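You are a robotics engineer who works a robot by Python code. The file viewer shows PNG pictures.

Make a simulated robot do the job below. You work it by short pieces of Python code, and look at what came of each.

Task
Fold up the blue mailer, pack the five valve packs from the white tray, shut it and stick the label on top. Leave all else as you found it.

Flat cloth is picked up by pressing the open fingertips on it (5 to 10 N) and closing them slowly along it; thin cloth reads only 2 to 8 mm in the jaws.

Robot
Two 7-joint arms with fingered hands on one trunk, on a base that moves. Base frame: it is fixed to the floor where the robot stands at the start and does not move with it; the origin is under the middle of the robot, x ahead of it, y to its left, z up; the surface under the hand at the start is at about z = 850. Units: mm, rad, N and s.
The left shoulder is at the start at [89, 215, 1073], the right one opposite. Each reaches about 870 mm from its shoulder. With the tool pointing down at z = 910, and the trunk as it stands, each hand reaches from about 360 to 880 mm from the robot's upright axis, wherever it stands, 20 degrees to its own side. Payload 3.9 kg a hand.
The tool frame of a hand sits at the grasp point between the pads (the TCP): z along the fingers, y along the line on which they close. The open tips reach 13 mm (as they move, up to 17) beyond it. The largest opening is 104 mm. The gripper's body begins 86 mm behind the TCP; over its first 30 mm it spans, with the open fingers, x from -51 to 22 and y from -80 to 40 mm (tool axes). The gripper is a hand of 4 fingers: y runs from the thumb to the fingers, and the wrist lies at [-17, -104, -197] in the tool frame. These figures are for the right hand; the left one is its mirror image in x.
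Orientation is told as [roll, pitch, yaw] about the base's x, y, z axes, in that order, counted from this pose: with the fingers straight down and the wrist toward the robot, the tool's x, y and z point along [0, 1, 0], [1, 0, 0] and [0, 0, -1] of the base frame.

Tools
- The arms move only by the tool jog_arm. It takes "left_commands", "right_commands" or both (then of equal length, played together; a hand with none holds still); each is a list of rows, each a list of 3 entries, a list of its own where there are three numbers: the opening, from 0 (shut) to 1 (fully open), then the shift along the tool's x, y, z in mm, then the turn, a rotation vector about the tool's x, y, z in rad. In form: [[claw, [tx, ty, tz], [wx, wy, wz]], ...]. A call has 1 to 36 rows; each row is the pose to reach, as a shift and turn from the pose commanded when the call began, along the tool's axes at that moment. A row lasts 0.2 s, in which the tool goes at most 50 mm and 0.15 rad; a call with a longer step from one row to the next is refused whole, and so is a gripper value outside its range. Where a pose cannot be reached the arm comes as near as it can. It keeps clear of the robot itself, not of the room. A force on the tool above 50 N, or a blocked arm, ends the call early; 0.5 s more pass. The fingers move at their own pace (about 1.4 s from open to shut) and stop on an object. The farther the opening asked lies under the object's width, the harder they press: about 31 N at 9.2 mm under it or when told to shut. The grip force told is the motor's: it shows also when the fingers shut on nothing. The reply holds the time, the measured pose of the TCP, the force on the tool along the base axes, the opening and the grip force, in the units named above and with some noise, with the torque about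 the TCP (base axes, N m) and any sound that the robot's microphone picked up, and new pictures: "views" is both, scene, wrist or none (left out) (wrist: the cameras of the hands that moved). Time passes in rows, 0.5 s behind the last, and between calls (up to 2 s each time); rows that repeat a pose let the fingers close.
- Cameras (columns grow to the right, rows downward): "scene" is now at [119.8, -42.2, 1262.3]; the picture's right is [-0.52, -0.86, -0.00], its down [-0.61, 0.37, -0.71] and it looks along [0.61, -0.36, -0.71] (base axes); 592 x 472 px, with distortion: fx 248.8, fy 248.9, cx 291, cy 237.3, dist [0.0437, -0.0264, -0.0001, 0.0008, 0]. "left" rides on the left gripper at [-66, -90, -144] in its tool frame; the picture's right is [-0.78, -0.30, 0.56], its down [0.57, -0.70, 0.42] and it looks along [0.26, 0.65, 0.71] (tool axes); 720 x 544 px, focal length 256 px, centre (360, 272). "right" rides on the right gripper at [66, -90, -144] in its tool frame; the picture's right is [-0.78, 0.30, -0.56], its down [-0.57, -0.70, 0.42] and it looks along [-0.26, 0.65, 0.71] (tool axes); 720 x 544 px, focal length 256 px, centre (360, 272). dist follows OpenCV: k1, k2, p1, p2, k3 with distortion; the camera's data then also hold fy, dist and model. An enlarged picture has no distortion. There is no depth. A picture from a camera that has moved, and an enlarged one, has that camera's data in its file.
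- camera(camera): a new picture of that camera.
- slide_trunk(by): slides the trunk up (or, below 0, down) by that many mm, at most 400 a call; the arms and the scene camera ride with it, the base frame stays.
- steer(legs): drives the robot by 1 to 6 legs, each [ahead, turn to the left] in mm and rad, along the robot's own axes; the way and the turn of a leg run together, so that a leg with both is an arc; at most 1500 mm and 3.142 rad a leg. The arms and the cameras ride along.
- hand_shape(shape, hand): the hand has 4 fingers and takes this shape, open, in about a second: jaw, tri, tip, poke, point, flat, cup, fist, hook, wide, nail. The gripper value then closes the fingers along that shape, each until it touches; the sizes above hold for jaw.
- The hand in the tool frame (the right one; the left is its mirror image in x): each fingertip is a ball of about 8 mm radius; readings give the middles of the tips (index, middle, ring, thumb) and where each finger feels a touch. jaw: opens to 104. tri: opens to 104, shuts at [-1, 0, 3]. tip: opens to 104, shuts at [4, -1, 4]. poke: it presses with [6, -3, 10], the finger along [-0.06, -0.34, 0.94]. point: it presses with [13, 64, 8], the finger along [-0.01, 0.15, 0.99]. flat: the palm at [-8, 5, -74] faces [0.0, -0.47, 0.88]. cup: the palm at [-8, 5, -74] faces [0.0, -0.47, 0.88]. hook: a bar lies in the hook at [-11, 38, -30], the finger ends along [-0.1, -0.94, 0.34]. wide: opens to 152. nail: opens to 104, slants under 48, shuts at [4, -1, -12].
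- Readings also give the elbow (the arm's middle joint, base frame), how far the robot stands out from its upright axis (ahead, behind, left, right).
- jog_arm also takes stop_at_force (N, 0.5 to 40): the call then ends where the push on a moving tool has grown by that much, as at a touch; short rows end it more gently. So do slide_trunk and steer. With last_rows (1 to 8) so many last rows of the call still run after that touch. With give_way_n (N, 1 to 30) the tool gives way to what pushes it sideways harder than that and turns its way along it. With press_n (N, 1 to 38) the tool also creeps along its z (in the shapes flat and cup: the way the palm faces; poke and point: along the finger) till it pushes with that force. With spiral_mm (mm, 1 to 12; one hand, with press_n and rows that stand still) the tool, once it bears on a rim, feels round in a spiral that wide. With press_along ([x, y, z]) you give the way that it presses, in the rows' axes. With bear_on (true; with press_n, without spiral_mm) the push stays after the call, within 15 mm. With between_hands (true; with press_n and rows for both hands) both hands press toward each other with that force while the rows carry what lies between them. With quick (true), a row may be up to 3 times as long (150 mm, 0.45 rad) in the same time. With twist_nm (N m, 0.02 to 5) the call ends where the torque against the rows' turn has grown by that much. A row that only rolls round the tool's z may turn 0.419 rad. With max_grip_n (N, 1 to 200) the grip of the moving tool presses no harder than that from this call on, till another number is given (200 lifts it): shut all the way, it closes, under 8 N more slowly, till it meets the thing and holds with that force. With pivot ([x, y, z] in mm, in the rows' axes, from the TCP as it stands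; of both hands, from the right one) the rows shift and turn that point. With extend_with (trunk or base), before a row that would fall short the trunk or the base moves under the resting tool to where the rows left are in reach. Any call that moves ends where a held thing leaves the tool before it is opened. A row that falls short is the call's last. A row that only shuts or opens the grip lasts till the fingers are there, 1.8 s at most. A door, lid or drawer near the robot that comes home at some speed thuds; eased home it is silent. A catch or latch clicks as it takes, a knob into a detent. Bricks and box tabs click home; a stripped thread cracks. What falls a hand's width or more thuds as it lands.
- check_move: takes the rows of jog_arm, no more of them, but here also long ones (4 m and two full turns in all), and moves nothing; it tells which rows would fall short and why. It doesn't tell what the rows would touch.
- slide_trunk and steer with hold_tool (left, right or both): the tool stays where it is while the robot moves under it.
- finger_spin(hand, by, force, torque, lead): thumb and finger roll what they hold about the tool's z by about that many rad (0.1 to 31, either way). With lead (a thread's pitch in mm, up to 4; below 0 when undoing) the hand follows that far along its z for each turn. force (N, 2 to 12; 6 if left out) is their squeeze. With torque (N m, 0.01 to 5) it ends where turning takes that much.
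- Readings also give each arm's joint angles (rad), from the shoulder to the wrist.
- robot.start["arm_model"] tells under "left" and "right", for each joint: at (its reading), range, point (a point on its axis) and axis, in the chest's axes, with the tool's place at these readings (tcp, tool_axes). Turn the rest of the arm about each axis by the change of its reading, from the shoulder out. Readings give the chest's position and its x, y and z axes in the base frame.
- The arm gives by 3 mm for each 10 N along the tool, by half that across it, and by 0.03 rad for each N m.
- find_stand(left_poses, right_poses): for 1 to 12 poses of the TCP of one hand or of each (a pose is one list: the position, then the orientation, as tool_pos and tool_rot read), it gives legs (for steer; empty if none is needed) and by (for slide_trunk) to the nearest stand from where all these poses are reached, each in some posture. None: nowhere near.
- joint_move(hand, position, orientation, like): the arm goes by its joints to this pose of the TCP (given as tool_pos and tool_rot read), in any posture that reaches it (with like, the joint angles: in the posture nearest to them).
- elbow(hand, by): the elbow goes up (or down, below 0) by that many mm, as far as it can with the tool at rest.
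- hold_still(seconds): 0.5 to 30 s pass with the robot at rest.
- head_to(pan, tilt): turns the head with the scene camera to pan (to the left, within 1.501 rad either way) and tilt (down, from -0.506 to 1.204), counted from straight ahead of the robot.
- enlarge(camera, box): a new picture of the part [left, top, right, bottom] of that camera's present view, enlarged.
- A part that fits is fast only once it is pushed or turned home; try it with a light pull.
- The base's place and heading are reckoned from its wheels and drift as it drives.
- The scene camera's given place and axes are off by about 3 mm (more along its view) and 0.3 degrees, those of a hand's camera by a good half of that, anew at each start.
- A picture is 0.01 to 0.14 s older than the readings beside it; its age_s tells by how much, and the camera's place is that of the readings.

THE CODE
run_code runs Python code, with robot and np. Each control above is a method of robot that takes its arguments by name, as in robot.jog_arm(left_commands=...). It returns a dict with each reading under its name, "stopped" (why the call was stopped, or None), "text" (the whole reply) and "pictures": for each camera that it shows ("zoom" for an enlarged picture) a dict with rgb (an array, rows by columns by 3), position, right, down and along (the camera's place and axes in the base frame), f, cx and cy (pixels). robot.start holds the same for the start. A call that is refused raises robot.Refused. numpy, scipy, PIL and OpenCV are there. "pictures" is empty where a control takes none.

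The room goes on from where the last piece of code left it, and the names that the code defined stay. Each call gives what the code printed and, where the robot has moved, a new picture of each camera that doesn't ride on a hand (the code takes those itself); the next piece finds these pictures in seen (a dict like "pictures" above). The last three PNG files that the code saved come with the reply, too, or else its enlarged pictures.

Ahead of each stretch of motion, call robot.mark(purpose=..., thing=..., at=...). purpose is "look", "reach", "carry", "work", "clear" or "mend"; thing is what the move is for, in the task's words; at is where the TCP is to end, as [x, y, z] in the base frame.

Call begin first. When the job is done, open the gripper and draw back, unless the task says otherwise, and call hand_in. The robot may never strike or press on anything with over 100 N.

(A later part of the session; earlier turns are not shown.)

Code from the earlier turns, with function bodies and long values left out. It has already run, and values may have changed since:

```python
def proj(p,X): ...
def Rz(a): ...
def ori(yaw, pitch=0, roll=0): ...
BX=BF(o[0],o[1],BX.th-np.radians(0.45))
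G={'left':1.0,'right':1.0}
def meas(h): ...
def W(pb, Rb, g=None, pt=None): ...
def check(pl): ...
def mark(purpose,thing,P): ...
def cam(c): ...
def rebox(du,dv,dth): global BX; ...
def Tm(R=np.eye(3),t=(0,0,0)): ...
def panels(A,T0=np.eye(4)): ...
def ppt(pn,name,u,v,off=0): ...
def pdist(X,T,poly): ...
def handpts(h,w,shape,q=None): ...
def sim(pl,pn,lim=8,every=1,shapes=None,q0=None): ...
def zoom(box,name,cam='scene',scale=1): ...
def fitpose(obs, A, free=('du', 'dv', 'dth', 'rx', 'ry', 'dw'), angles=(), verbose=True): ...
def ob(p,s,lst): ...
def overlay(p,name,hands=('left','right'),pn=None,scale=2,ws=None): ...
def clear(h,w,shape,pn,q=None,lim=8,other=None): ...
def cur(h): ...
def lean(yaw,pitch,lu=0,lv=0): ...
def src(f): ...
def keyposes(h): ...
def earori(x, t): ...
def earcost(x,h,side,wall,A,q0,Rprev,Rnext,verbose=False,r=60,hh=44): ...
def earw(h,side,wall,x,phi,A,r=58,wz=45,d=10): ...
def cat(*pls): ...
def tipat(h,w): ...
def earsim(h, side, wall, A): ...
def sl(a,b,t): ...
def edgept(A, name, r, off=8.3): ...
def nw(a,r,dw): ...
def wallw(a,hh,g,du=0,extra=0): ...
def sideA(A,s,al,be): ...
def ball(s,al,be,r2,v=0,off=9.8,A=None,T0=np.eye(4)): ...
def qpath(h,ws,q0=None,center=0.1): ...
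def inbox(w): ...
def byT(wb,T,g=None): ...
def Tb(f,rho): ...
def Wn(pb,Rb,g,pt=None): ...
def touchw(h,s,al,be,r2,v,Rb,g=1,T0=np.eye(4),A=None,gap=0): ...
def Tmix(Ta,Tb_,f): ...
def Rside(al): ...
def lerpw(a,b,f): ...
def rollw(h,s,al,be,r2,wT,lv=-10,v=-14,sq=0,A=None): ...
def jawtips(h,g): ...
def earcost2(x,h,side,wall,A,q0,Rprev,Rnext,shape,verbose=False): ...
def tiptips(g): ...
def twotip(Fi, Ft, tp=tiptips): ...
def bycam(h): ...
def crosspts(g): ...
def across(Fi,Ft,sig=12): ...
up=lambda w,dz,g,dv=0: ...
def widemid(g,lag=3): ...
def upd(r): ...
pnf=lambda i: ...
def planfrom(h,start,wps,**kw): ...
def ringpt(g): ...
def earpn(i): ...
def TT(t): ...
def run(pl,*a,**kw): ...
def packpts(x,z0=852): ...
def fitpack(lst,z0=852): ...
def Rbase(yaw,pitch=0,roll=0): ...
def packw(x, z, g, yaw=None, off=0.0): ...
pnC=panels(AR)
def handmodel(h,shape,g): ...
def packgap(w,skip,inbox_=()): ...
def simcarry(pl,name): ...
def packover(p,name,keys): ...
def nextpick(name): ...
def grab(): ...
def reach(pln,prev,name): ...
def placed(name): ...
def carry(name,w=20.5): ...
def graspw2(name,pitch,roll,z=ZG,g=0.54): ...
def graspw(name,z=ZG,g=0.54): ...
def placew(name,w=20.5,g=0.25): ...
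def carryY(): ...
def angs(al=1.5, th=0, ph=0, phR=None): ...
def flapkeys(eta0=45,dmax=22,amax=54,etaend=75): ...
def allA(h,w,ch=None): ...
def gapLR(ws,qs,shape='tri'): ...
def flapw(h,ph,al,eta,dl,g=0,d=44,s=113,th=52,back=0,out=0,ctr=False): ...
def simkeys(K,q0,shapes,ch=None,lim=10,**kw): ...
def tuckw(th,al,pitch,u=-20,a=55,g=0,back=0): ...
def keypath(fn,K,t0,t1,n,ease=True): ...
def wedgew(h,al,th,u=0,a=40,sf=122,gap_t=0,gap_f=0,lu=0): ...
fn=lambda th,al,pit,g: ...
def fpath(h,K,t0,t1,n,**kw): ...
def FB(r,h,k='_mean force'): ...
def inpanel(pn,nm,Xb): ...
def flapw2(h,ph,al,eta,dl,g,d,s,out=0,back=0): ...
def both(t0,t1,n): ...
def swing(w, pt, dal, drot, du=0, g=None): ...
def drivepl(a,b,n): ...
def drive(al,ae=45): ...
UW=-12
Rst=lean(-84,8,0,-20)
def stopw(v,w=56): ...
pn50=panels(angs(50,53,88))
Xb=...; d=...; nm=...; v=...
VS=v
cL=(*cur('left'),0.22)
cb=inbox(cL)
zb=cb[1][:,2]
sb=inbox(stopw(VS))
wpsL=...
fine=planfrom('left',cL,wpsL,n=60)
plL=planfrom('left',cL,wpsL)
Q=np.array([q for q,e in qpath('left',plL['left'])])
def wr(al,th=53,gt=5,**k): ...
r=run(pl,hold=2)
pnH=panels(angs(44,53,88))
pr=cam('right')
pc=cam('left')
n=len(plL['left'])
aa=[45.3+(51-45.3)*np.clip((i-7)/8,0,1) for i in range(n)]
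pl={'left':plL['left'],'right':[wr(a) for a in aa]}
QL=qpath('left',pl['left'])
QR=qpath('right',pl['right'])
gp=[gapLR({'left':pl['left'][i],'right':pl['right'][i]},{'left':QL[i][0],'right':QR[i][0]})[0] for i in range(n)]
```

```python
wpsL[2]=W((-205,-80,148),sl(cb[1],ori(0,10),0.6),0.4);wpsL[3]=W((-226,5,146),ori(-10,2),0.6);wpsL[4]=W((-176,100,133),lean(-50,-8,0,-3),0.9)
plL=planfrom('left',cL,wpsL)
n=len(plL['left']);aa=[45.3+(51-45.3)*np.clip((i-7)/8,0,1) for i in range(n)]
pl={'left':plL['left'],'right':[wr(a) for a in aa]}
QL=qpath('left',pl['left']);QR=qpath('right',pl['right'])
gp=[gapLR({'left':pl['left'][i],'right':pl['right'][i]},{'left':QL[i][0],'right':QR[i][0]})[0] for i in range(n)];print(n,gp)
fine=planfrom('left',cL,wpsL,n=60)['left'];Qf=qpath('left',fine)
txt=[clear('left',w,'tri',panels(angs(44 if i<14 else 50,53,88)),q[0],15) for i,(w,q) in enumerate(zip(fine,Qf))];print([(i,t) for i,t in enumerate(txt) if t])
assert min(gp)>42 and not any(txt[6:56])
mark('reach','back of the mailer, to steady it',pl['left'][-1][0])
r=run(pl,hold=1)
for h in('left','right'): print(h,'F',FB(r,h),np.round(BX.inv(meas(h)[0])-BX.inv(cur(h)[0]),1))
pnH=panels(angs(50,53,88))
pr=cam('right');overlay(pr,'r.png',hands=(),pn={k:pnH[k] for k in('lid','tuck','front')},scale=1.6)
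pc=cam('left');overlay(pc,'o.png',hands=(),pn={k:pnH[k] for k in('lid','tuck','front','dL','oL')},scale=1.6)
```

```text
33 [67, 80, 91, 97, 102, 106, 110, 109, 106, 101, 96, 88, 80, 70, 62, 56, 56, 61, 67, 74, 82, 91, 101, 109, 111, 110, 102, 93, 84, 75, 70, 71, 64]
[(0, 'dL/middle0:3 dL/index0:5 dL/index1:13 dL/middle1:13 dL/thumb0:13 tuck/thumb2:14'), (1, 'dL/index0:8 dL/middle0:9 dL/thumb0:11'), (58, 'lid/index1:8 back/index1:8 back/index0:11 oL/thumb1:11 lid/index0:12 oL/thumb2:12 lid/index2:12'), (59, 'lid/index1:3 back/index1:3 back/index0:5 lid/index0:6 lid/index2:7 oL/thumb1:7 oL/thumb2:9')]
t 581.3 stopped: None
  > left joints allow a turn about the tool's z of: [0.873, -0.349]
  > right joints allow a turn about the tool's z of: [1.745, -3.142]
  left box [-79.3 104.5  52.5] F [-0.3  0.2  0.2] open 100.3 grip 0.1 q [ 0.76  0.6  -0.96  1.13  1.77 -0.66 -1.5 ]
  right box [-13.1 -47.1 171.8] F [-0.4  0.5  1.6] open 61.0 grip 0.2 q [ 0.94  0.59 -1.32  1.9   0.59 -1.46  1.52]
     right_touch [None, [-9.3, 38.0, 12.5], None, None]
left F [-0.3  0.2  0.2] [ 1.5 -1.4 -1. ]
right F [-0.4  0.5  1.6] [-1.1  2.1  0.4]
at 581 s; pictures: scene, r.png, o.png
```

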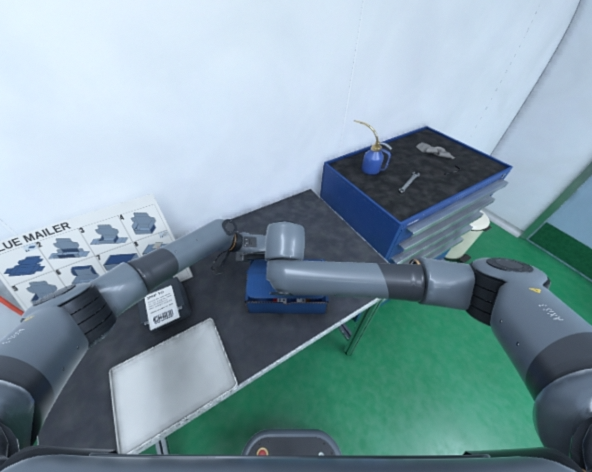

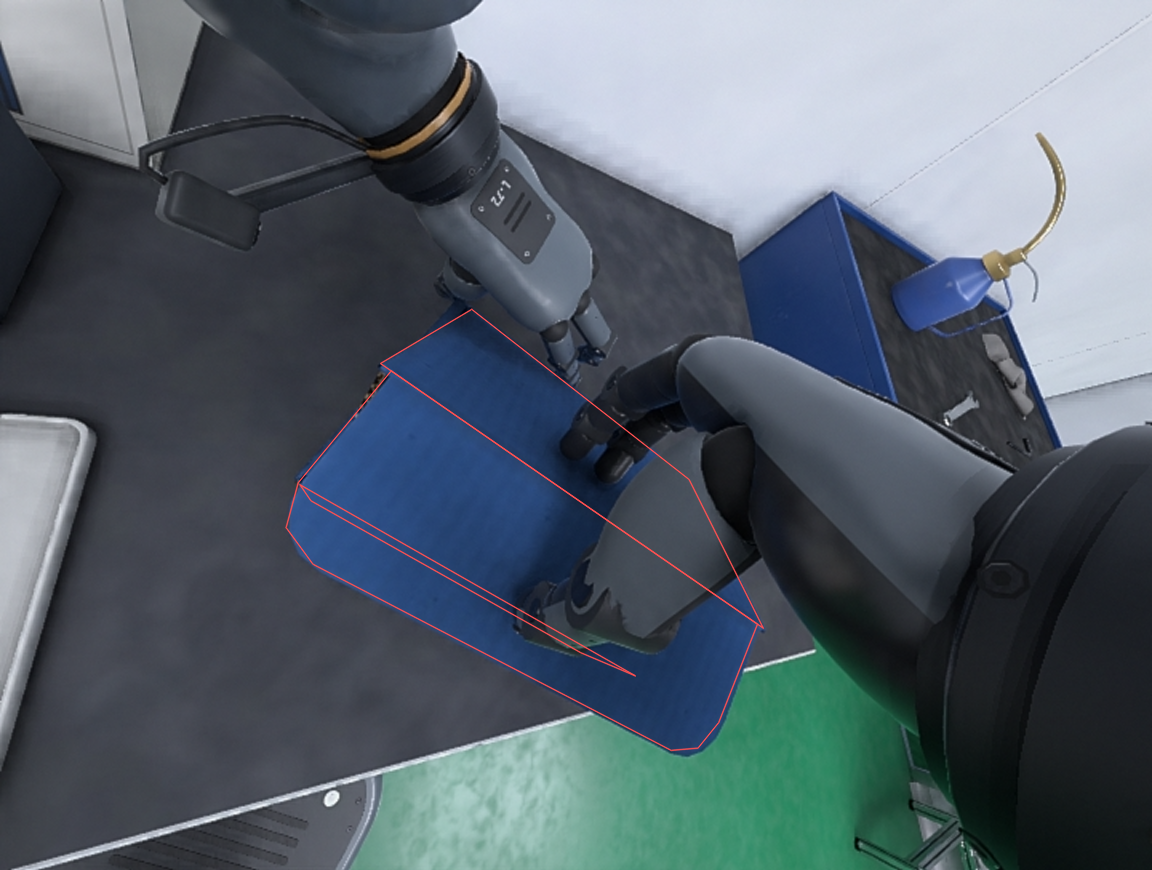

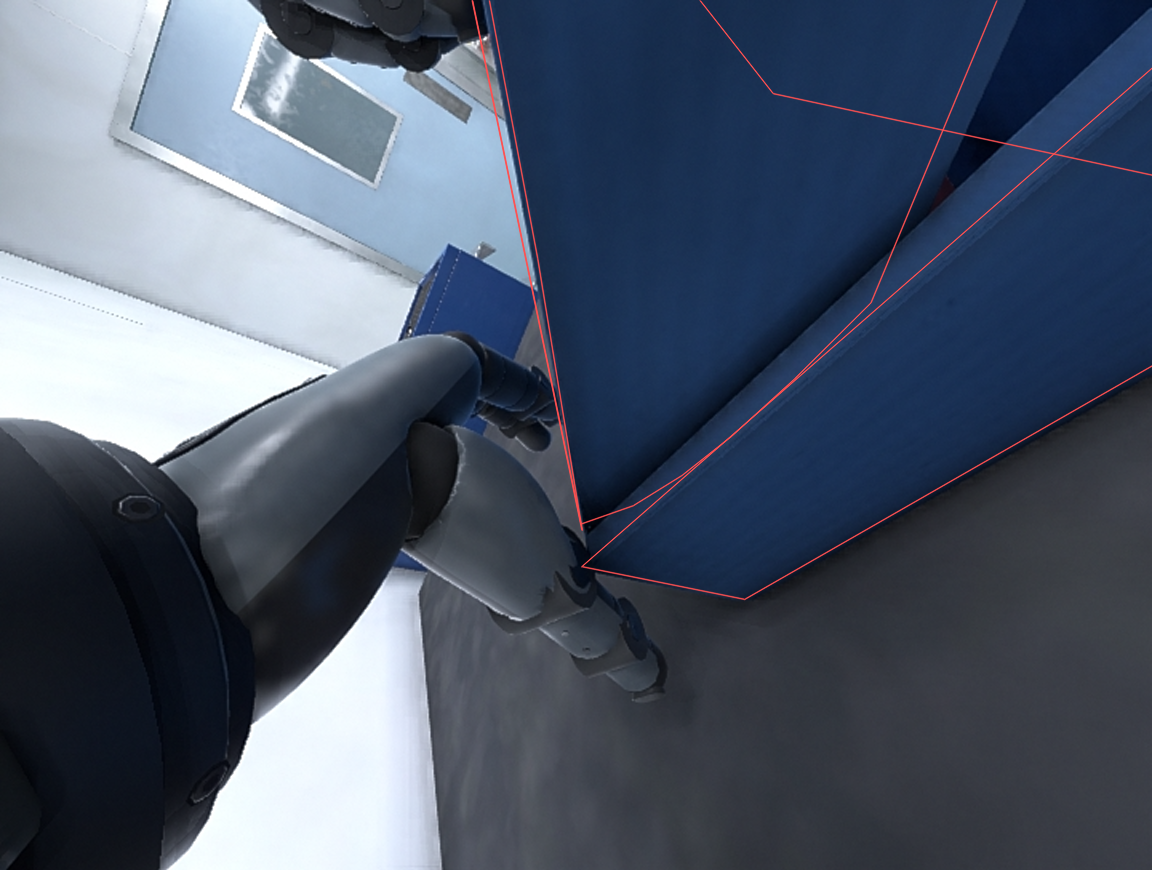

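```python
WK=[(51,53,5,44),(51.5,68,0,44),(52,93,0,42),(53,116,0,40)]
fw=lambda al,th,gt,a: wr(al,th,gt,a=a)
pl={'right':keypath(fw,WK,0,3,10)}
check(pl);print([round(w[2],2) for w in pl['right']])
w=pl['right'][-1];print(clear('right',w,'tri',panels(angs(52,110,88)),qpath('right',pl['right'])[-1][0],12))
mark('work','tuck flap of the mailer',w[0])
r=run(pl,hold=2,max_grip_n=25)
for h in('left','right'): print(h,'F',FB(r,h),np.round(BX.inv(meas(h)[0])-BX.inv(cur(h)[0]),1))
print(r['right_fingertips'])
pnH=panels(angs(52,110,88))
pr=cam('right');overlay(pr,'r.png',hands=(),pn={k:pnH[k] for k in('lid','tuck','front')},scale=1.6)
pc=cam('left');overlay(pc,'o.png',hands=(),pn={k:pnH[k] for k in('lid','tuck','front','dL','oL')},scale=1.6)
p=zoom([225,230,345,335],'z2.png',scale=2)
```

```text
rows [10]
every row is in reach
right fingertips at the last pose, as now bent (base frame): [[513.0, -229.0, 1012.0], [504.0, -248.0, 1013.0], [434.0, -232.0, 1041.0], [449.0, -205.0, 976.0]]
[np.float64(0.59), np.float64(0.58), np.float64(0.56), np.float64(0.54), np.float64(0.51), np.float64(0.47), np.float64(0.43), np.float64(0.4), np.float64(0.38), np.float64(0.36)]
tuck/thumb0:-4 lid/index0:-3 lid/middle0:-3 tuck/ring:5 lid/ring:5 lid/index1:7 lid/middle1:7
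t 583.8 stopped: None
  > right joints allow a turn about the tool's z of: [1.396, -3.84]
  left box [-79.5 105.3  54.3] F [-0.7  0.4  1. ] open 100.3 grip 0.1 q [ 0.76  0.6  -0.96  1.13  1.78 -0.66 -1.51]
     left_mean force [1.08, 0.13, 0.62]
     left_touch [None, None, None, [-10.5, -39.6, -34.5]]
  right box [-12.6 -41.  148.7] F [ 0.7 -1.9  2.7] open 42.5 grip 5.2 q [ 0.83  0.56 -1.68  1.82 -0.37 -1.48  1.96]
     right_mean force [-2.3, 0.08, 2.8]
     right_touch [[8.1, 23.2, 6.6], [-11.3, 23.3, 6.4], None, [-0.7, -24.5, 7.4]]
left F [-0.6  0.9  0.6] [ 1.3 -0.6  0.8]
right F [ 1.  -2.1  2.8] [-0.6 -1.1  1.7]
[[9.6, 28.8, 3.6], [-11.2, 28.8, 2.7], [-29.7, -6.8, -58.5], [-1.4, -28.4, 1.7]]
at 584 s; pictures: scene, r.png, o.png, z2.png
```

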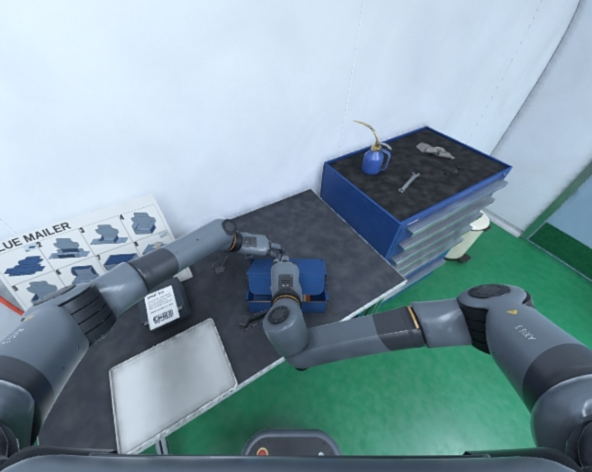

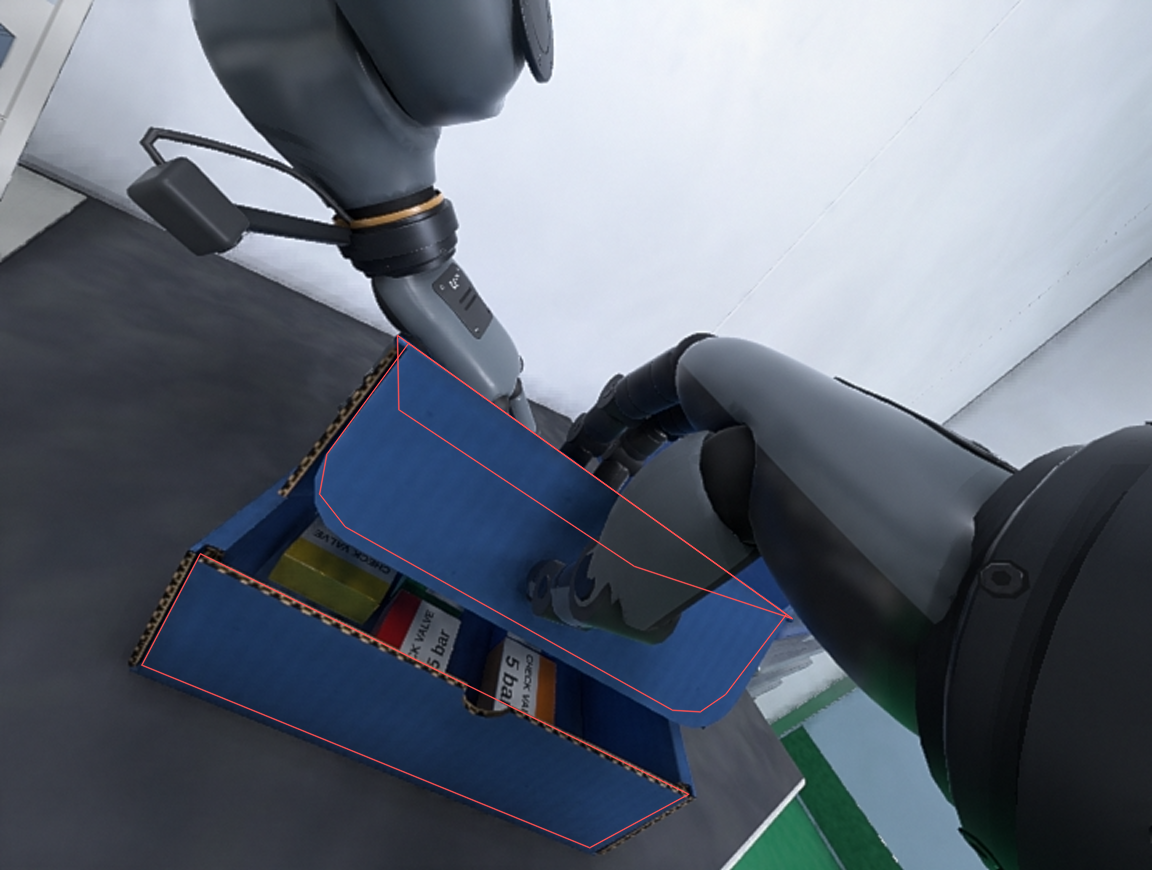

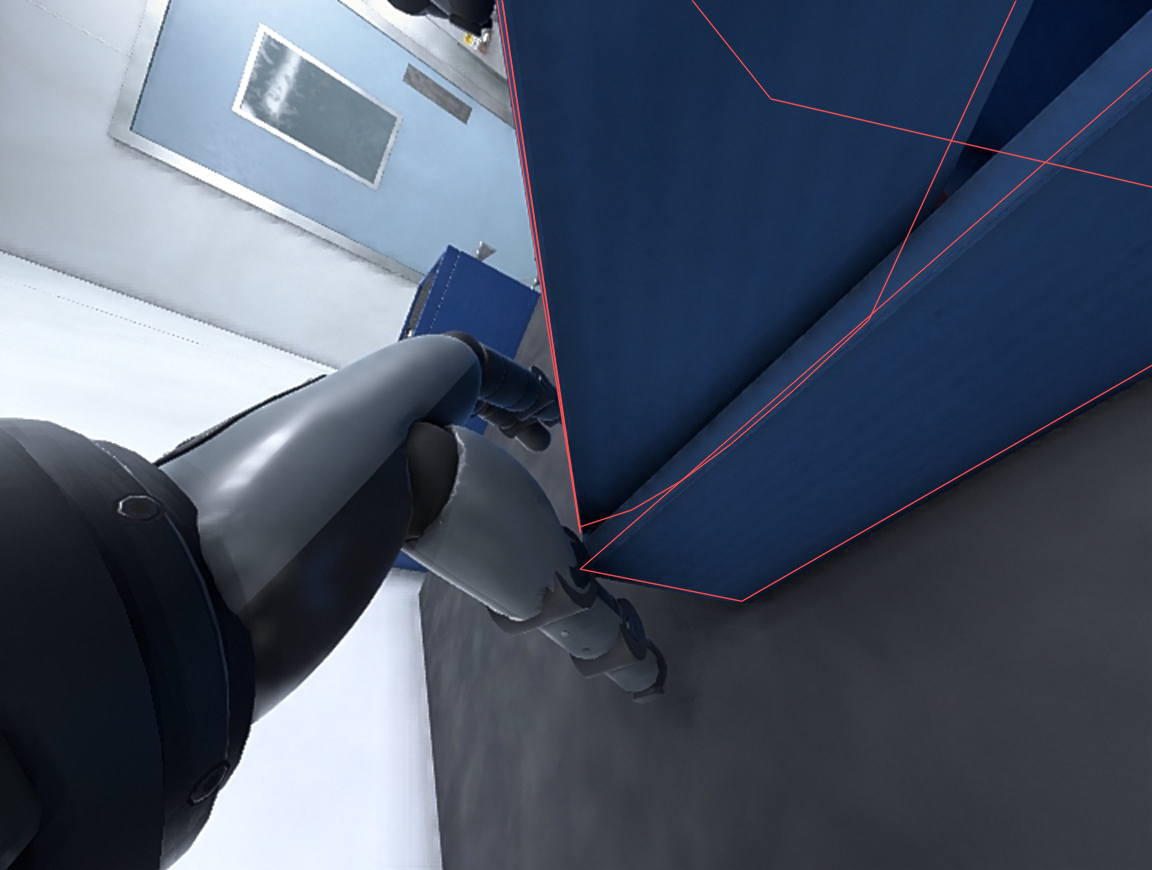

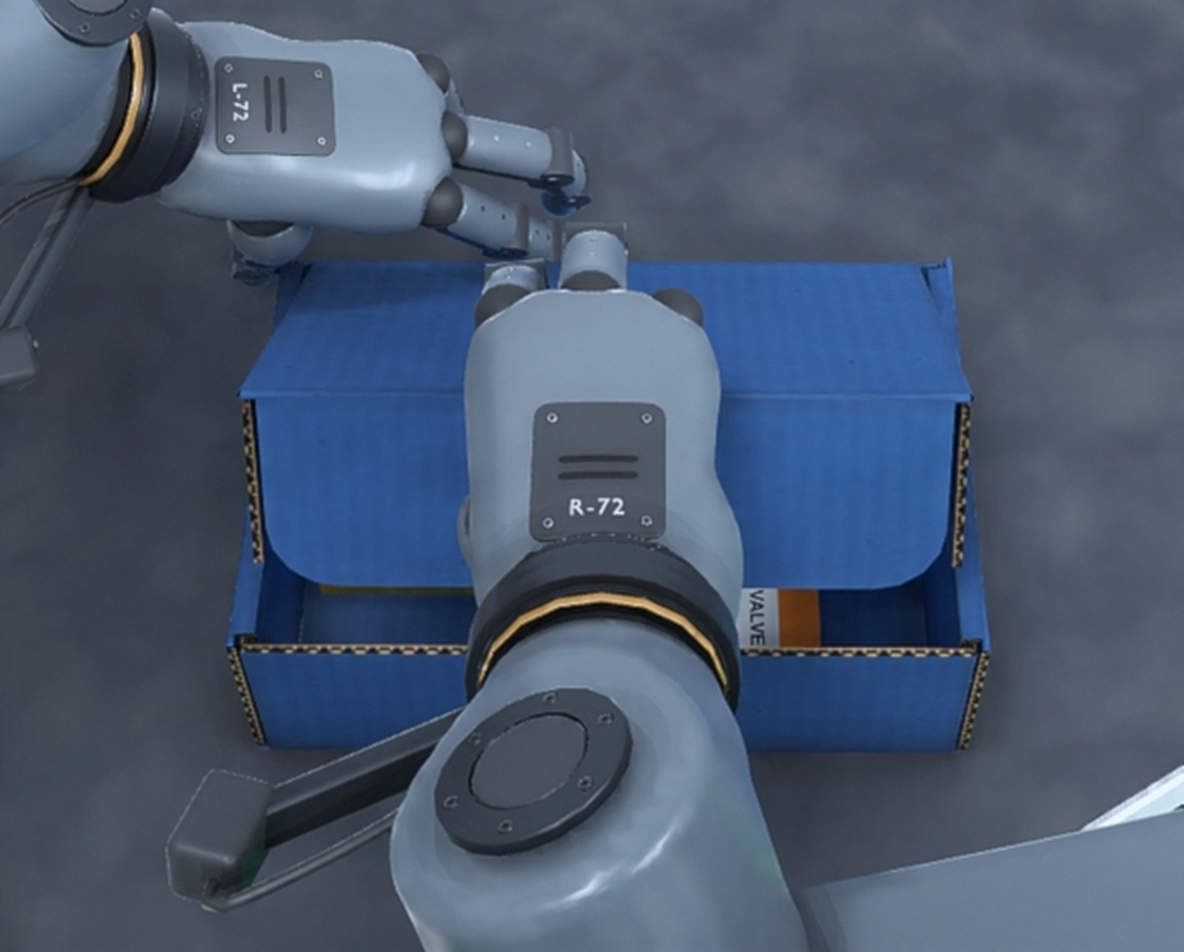

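```python
prz=zoom([60,190,510,544],'r.png',cam='right',scale=1.6)
obs=ob(p,2,[((240,394),'lid',(-110.5,304),0),((973,396),'lid',(110.5,304),0),((236,648),'front',(-118.5,-153),0),((981,653),'front',(118.5,-153),0),((258,562),'dL',(-176,274),0),((958,565),'dR',(176,274),0),((258,746),'base',(-121.5,-78),-1.5),((968,750),'base',(121.5,-78),-1.5)])
res,pn=fitpose(obs,angs(52,108,88),free=('du','dv','dth'),angles=('lid','dL','dR'))
A_=dict(angs(52,108,88),lid=res['lid']);T0=Tm(Rz(np.radians(res['dth'])),[res['du'],res['dv'],0])
for th in(102,104,106,108,110):
    A_['tuck']=th;pn=panels(A_,T0)
    print(th,[np.round((proj(p,BX.p(ppt(pn,'tuck',u,374,-1.25)))[0]+.5)*2-.5).tolist() for u in(-80,80)],[np.round((proj(pr,BX.p(ppt(pn,'tuck',u,374,-1.25)))[0]+.5)*1.6-.5).tolist() for u in(-80,0,80)],'R',np.linalg.norm((ppt(pn,'tuck',0,374,-1.25)-ppt(pn,'lid',0,153))[1:]).round(1))
```

```text
{'du': -0.08, 'dv': 2.21, 'dth': 0.12, 'lid': 51.04, 'dL': 88.17, 'dR': 88.72} res [ 0.4  0.3 -0.4  0.6  1.8  0.3 -1.5 -0.1  0.  -0.9 -0.  -0.8  2.1  0.8
 -2.5  0.7]
102 [[353.0, 591.0], [863.0, 594.0]] [[354.0, 542.0], [533.0, 641.0], [673.0, 718.0]] R 153.9
104 [[354.0, 587.0], [862.0, 589.0]] [[355.0, 540.0], [532.0, 638.0], [670.0, 714.0]] R 151.5
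106 [[355.0, 582.0], [862.0, 584.0]] [[357.0, 538.0], [531.0, 634.0], [668.0, 710.0]] R 149.1
108 [[356.0, 577.0], [861.0, 579.0]] [[359.0, 535.0], [530.0, 631.0], [665.0, 706.0]] R 146.7
110 [[357.0, 572.0], [861.0, 574.0]] [[361.0, 533.0], [530.0, 628.0], [663.0, 702.0]] R 144.3
at 584 s; pictures: r.png
```

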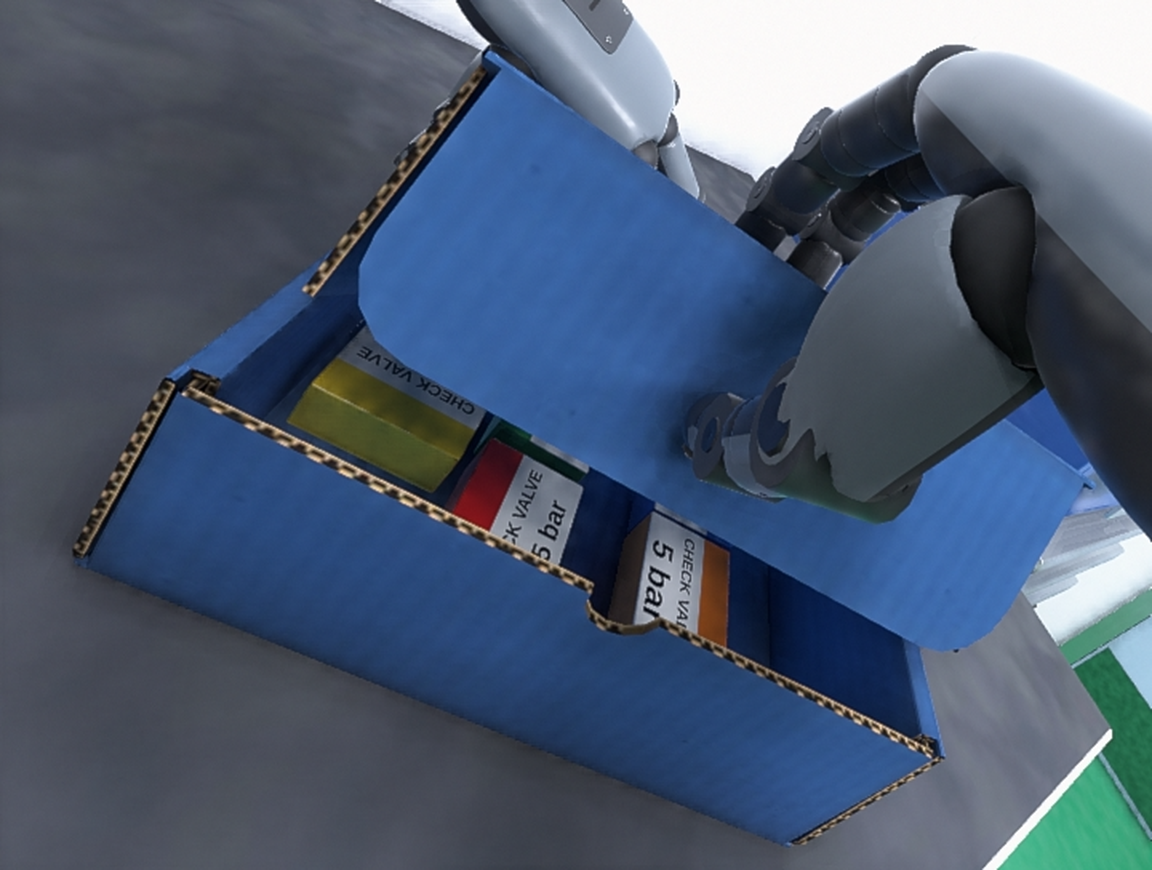

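```python
c0=(*cur('right'),G['right'])
rebox(res['du'],res['dv'],res['dth'])
WK=[(53,113,0,40),(56,118,0,39.5),(62,118,0,39),(69,117,0,38)]
pl={'right':keypath(fw,WK,0,3,8)};print(BX.inv(c0[0]).round(1),[BX.inv(w[0]).round(1).tolist() for w in pl['right'][:3]],c0[2],[round(w[2],3) for w in pl['right']])
check(pl);w=pl['right'][-1];print(clear('right',w,'tri',panels(angs(68,108,88)),qpath('right',pl['right'])[-1][0],14))
mark('work','lid of the mailer',w[0])
r=run(pl,hold=2)
for h in('left','right'): print(h,'F',FB(r,h),np.round(BX.inv(meas(h)[0])-BX.inv(cur(h)[0]),1))
prz=zoom([60,190,510,544],'r.png',cam='right',scale=1.6)
p=zoom([225,230,345,335],'z2.png',scale=2)
```

```text
BX [ 508.28852868 -251.69098822  850.        ] -28.719999999999995
[-12.  -42.1 147. ] [[-12.0, -40.8, 146.7], [-12.0, -41.2, 144.5], [-12.0, -42.9, 140.5]] 0.36400696852451403 [np.float64(0.37), np.float64(0.36), np.float64(0.352), np.float64(0.351), np.float64(0.349), np.float64(0.348), np.float64(0.348), np.float64(0.348)]
rows [8]
every row is in reach
right fingertips at the last pose, as now bent (base frame): [[492.0, -219.0, 981.0], [481.0, -236.0, 982.0], [413.0, -220.0, 1001.0], [450.0, -207.0, 943.0]]
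tuck/thumb0:-6 lid/index0:-3 lid/middle0:-3 tuck/ring:5 lid/ring:6 lid/index1:7 lid/middle1:7
t 586.3 stopped: None
  > right joints allow a turn about the tool's z of: [1.571, -3.142]
  left box [-78.7 103.2  54.4] F [ 0.3 -0.1  0.7] open 100.4 grip 0.2 q [ 0.76  0.6  -0.96  1.13  1.78 -0.66 -1.5 ]
     left_mean force [1.41, 1.07, 1.34]
     left_touch [None, None, None, [-9.4, -40.0, -34.6]]
  right box [-12.8 -55.2 115.2] F [ 0.  -2.1  2.6] open 39.3 grip 5.1 q [ 0.77  0.45 -1.82  1.57 -0.67 -1.57  2.16]
     right_mean force [-2.27, -0.17, 2.49]
     right_touch [[9.5, 22.0, 6.5], [-11.4, 22.2, 7.0], None, [-0.5, -22.9, 9.0]]
left F [-1.6  0.7  1.3] [ 1.8 -0.6  0.9]
right F [ 1.2 -1.9  2.5] [-0.8 -0.9  1.7]
at 586 s; pictures: scene, r.png, z2.png
```

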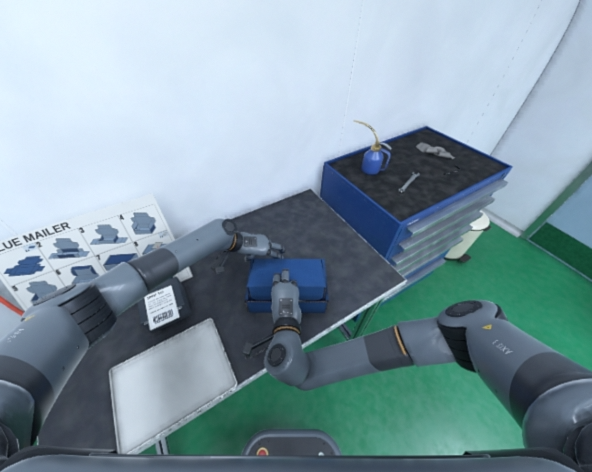

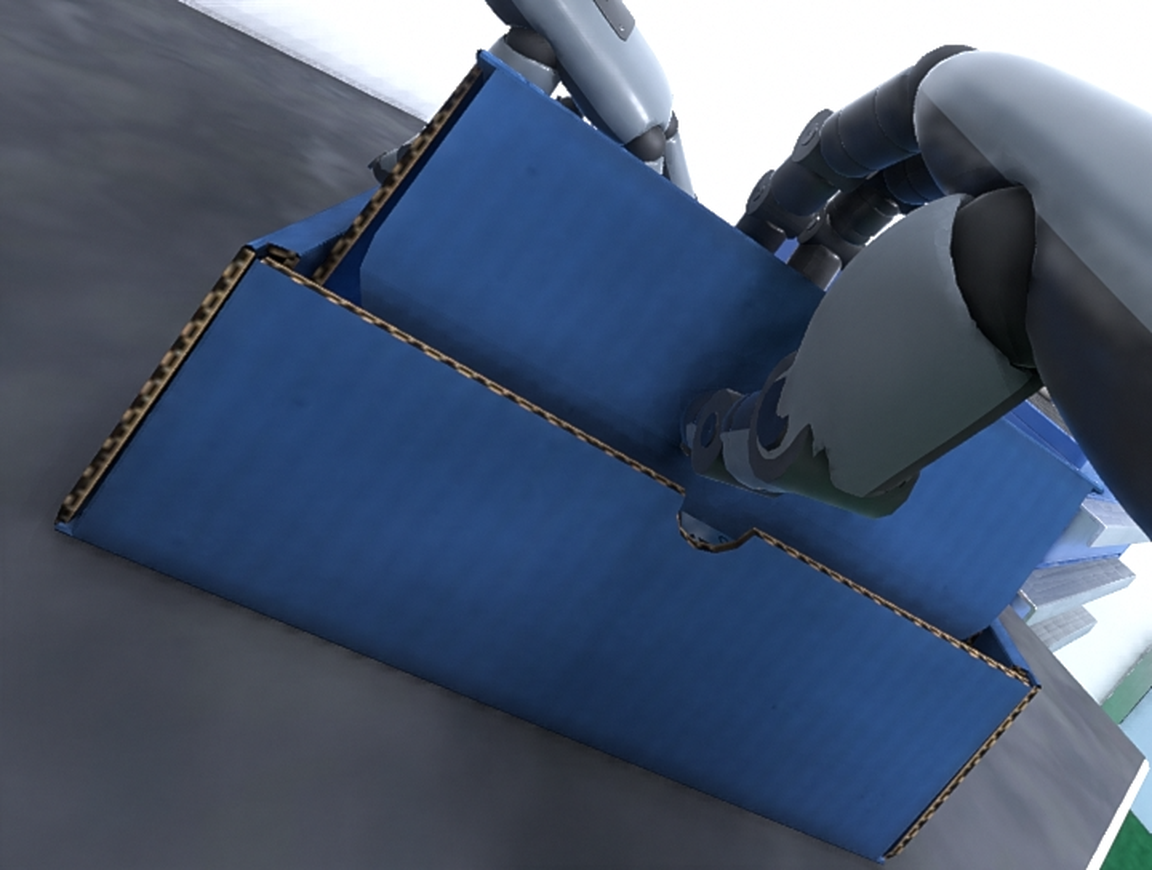

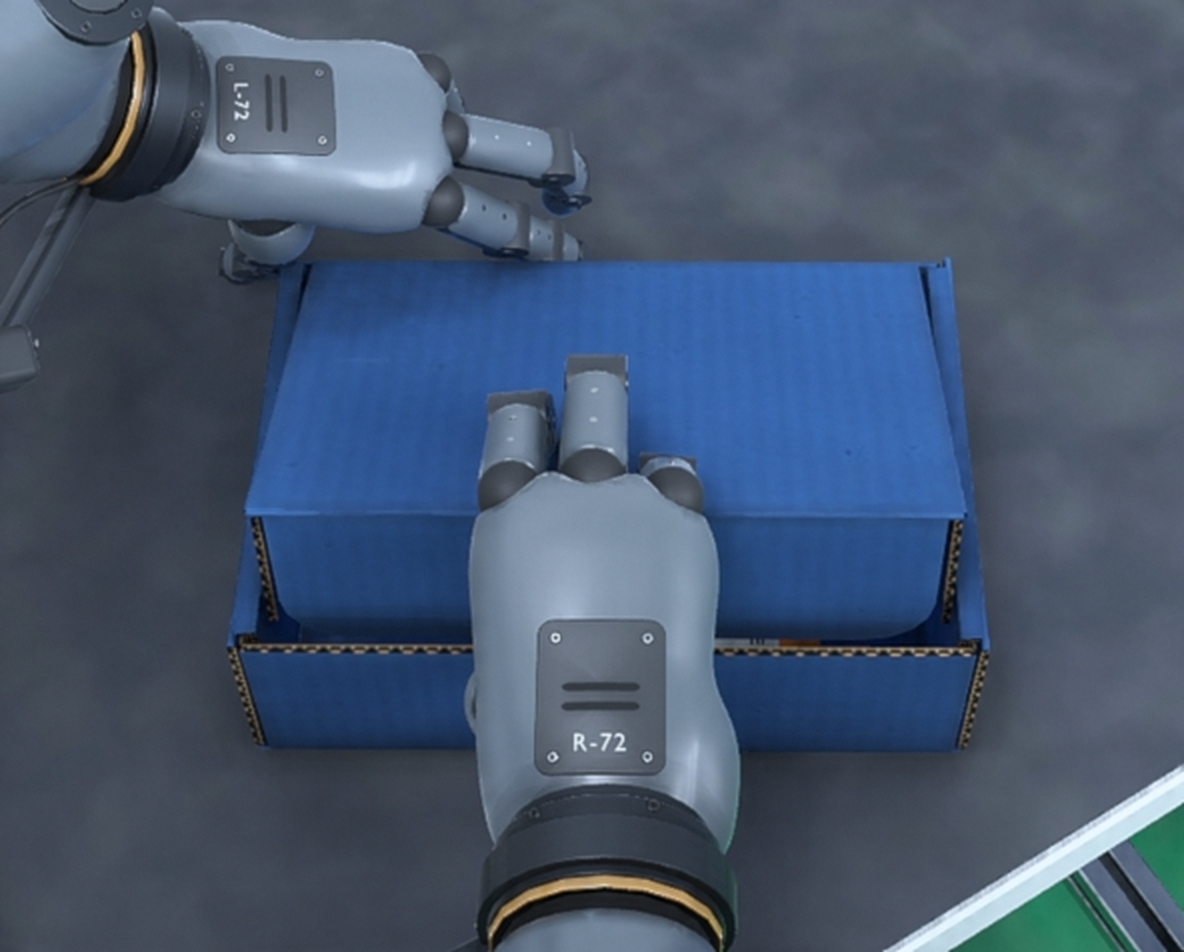

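```python
Rw=inbox(cur('right')+(0,))[1];pit0=np.degrees(np.arctan2(Rw[2,1],Rw[1,1]));print(pit0)
def lidw(al,pit,g,sf=120,u=UW):
    pn=panels(angs(al,100,88));return W(ppt(pn,'lid',u,153+sf,-9.25),ori(0,pit),g,pt=(0,8+52*g,3.5))
LK=[(69,pit0,0.348,120),(71,pit0-3,0.5,120),(77,pit0-5,0.62,121),(90.5,pit0-6,0.62,123)]
pl={'right':keypath(lidw,LK,0,3,9)};Kf=keypath(lambda *k:k,LK,0,3,9)
Q=qpath('right',pl['right'])
for w,k,q in zip(pl['right'],Kf,Q):
    pn=panels(angs(k[0]-1,100,88));print(np.round(k,1),clear('right',w,'tri',{n_:pn[n_] for n_ in('front','lid')},q[0],14))
check(pl)
```

```text
44.06943035859444
[ 69.1  43.6   0.4 120. ] lid/index0:-3 lid/middle0:-3 lid/ring:6 front/thumb0:7 lid/index1:7 lid/middle1:7
[ 69.5  42.6   0.4 120. ] lid/index0:-3 lid/middle0:-3 front/thumb0:3 lid/ring:6 lid/index1:7 lid/middle1:7
[ 70.7  41.3   0.5 120. ] lid/middle0:-3 lid/index0:-3 front/thumb0:-2 lid/index1:7 lid/middle1:7 lid/ring:8
[ 72.4  40.3   0.6 120.2] lid/index0:-3 lid/middle0:-3 front/thumb0:3 lid/middle1:7 lid/index1:7 lid/ring:9
[ 75.3  39.4   0.6 120.7] lid/index0:-3 lid/middle0:-3 lid/index1:8 lid/middle1:8 front/thumb0:11 lid/ring:12
[ 79.3  38.8   0.6 121.4] lid/middle0:-3 lid/index0:-3 lid/middle1:9 lid/index1:9 lid/ring:14
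[ 84.3  38.3   0.6 122.1] lid/index0:-3 lid/middle0:-3 lid/middle1:10 lid/index1:10
[ 88.3  38.1   0.6 122.7] lid/index0:-3 lid/middle0:-3 lid/index1:11 lid/middle1:11
[ 90.5  38.1   0.6 123. ] lid/index0:-3 lid/middle0:-3 lid/index1:11 lid/middle1:11
rows [9]
every row is in reach
right fingertips at the last pose, as now bent (base frame): [[469.0, -206.0, 928.0], [458.0, -223.0, 928.0], [393.0, -209.0, 956.0], [426.0, -193.0, 895.0]]
at 586 s; pictures: scene
```

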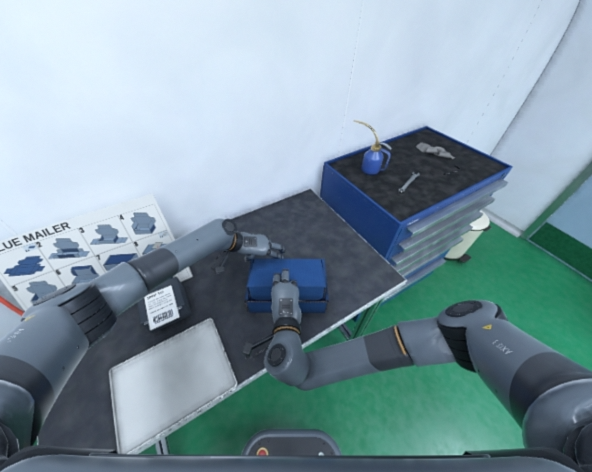

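```python
LK=[(69,pit0,0.348,120),(69.5,34,0.47,120),(72,27,0.63,120.5),(80,28,0.66,122),(90.5,30,0.66,123)]
Kf=keypath(lambda *k:k,LK,0,4,24);mn=[]
for k in Kf:
    w=lidw(*k);nm,X,r_=handpts('right',w,'tri');mn.append(round(float((pdist(BX.inv(X),*pnC['front'])-r_-1.25).min())))
print(mn)
pl={'right':keypath(lidw,LK,0,4,10)};check(pl)
assert min(mn)>=5
mark('work','lid of the mailer',pl['right'][-1][0])
r=run(pl,hold=2)
for h in('left','right'): print(h,'F',FB(r,h),np.round(BX.inv(meas(h)[0])-BX.inv(cur(h)[0]),1))
prz=zoom([60,190,510,544],'r.png',cam='right',scale=1.6)
p=zoom([225,230,345,335],'z2.png',scale=2)
```

```text
[8, 7, 7, 6, 6, 7, 8, 10, 13, 16, 18, 20, 21, 22, 24, 25, 27, 28, 29, 28, 26, 23, 22, 20]
rows [10]
every row is in reach
right fingertips at the last pose, as now bent (base frame): [[466.0, -205.0, 928.0], [455.0, -222.0, 929.0], [394.0, -210.0, 965.0], [420.0, -189.0, 902.0]]
t 589.2 stopped: None
  > right joints allow a turn about the tool's z of: [1.571, -4.014]
  left box [-79.4 102.2  53.9] F [-0.9  0.3  0.6] open 99.6 grip 0.1 q [ 0.76  0.6  -0.96  1.13  1.78 -0.66 -1.5 ]
     left_mean force [0.78, 0.17, 1.16]
     left_touch [None, None, None, [-10.8, -39.4, -36.5]]
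  right box [-11.3 -85.4  69.7] F [0.3 1.6 2.4] open 72.8 grip 0.0 q [ 0.73  0.46 -1.81  1.63 -0.51 -1.48  2.11]
     right_mean force [1.5, -0.12, 2.53]
     right_touch [[10.8, 39.0, 10.0], [-12.1, 44.2, 12.9], None, None]
left F [-0.5  0.6  1.2] [ 1.1 -1.6  0.4]
right F [-0.6  1.4  2.5] [0.7 0.4 2.2]
at 589 s; pictures: scene, r.png, z2.png
```

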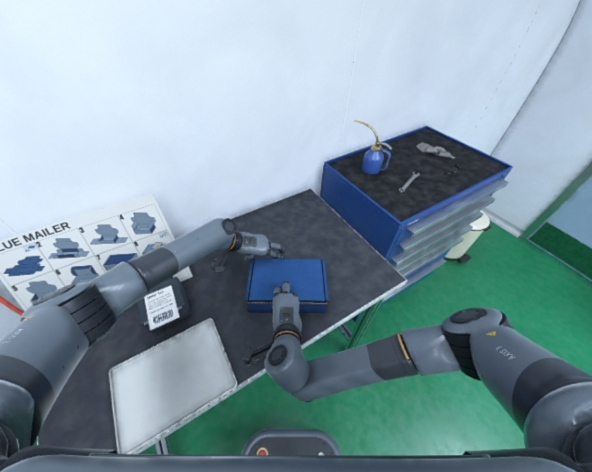

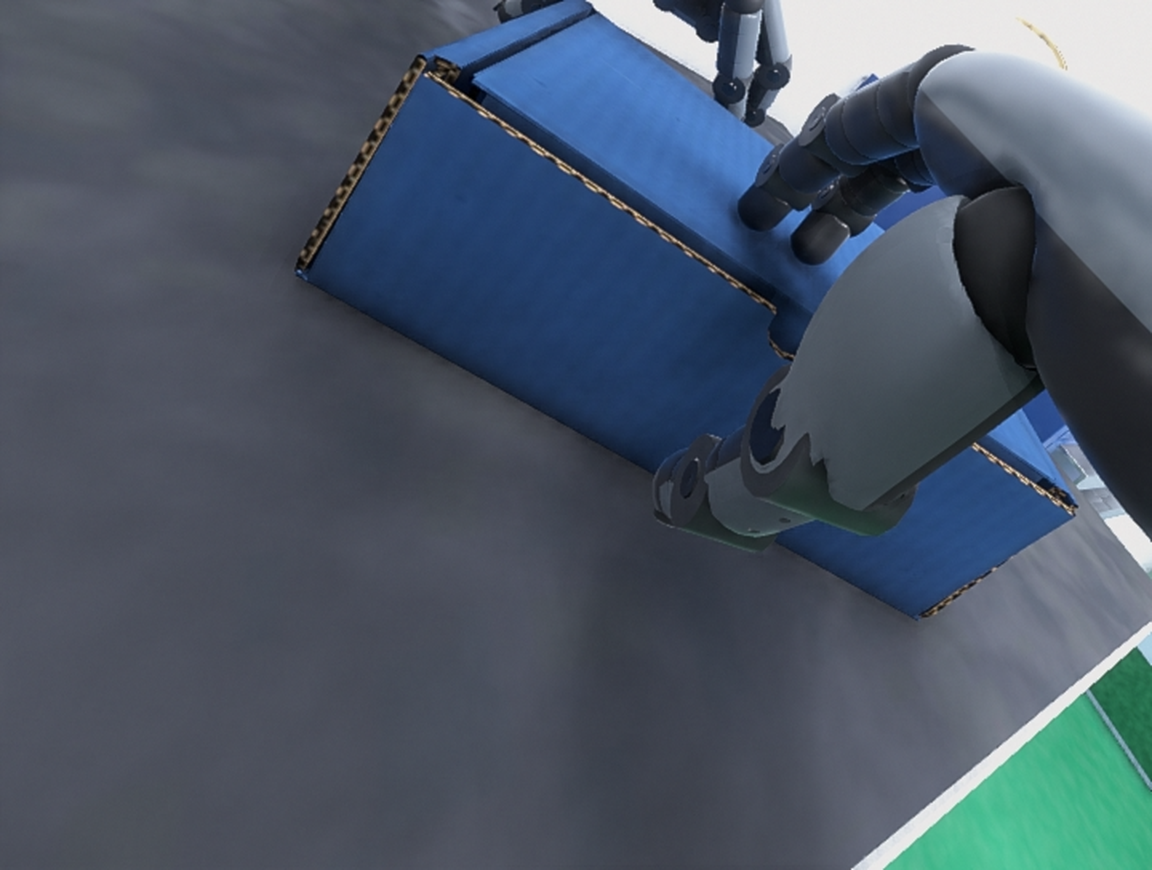

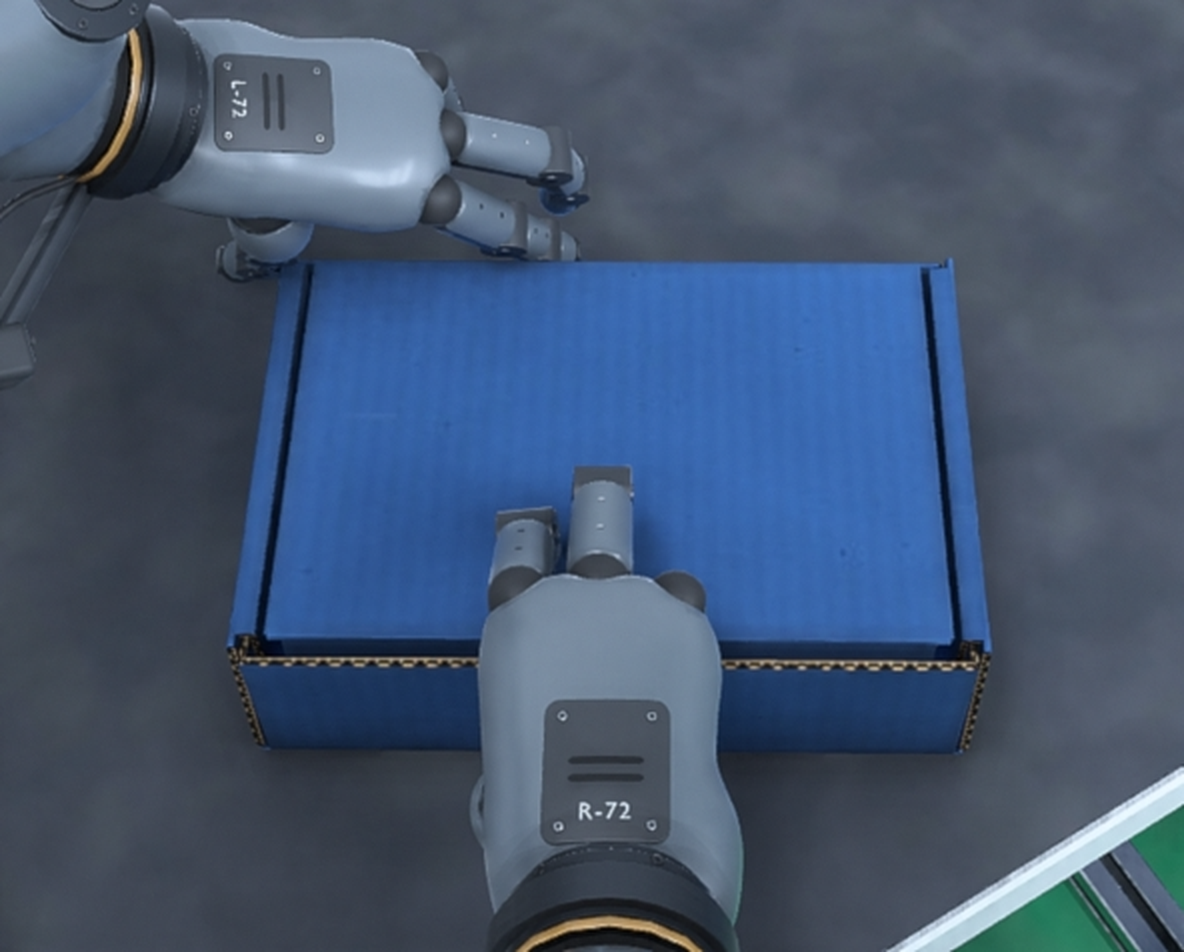

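```python
mark('work','lid of the mailer',lidw(93.5,30,0.66,123)[0])
pl={'right':[lidw(a,30,0.66,123) for a in(91.3,92.1,92.9,93.7,94.5,95.3)]}
r=run(pl,stop_at_force=6)
for h in('left','right'): print(h,'F',FB(r,h,'_force'),np.round(BX.inv(meas(h)[0]),1))
prz=zoom([60,170,510,524],'r.png',cam='right',scale=1.6)
p=zoom([225,230,345,335],'z2.png',scale=2)
```

```text
t 591.1 stopped: stopped in row 6 (right hand): the force on the tool changed by as much as was asked; the commanded pose now lies on the row's line, as far along as the tool got
  > right joints allow a turn about the tool's z of: [1.571, -4.014]
  > stopped in row 6 (right hand): the force on the tool changed by as much as was asked; the commanded pose now lies on the row's line, as far along as the tool got
  left box [-79.1 101.8  54.2] F [-1.7  1.1 -0.6] open 99.6 grip 0.1 q [ 0.76  0.6  -0.96  1.12  1.78 -0.66 -1.51]
     left_touch [None, None, None, [-10.6, -39.1, -35.3]]
  right box [-12.1 -86.3  63.6] F [ 0.  -1.3  3. ] open 70.5 grip 0.1 q [ 0.71  0.45 -1.81  1.6  -0.52 -1.48  2.12]
     right_touch [None, [-11.4, 43.1, 12.8], None, None]
left F [-1.7  1.1 -0.6] [-79.1 101.8  54.2]
right F [ 0.  -1.3  3. ] [-12.1 -86.3  63.6]
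at 591 s; pictures: scene, r.png, z2.png
```

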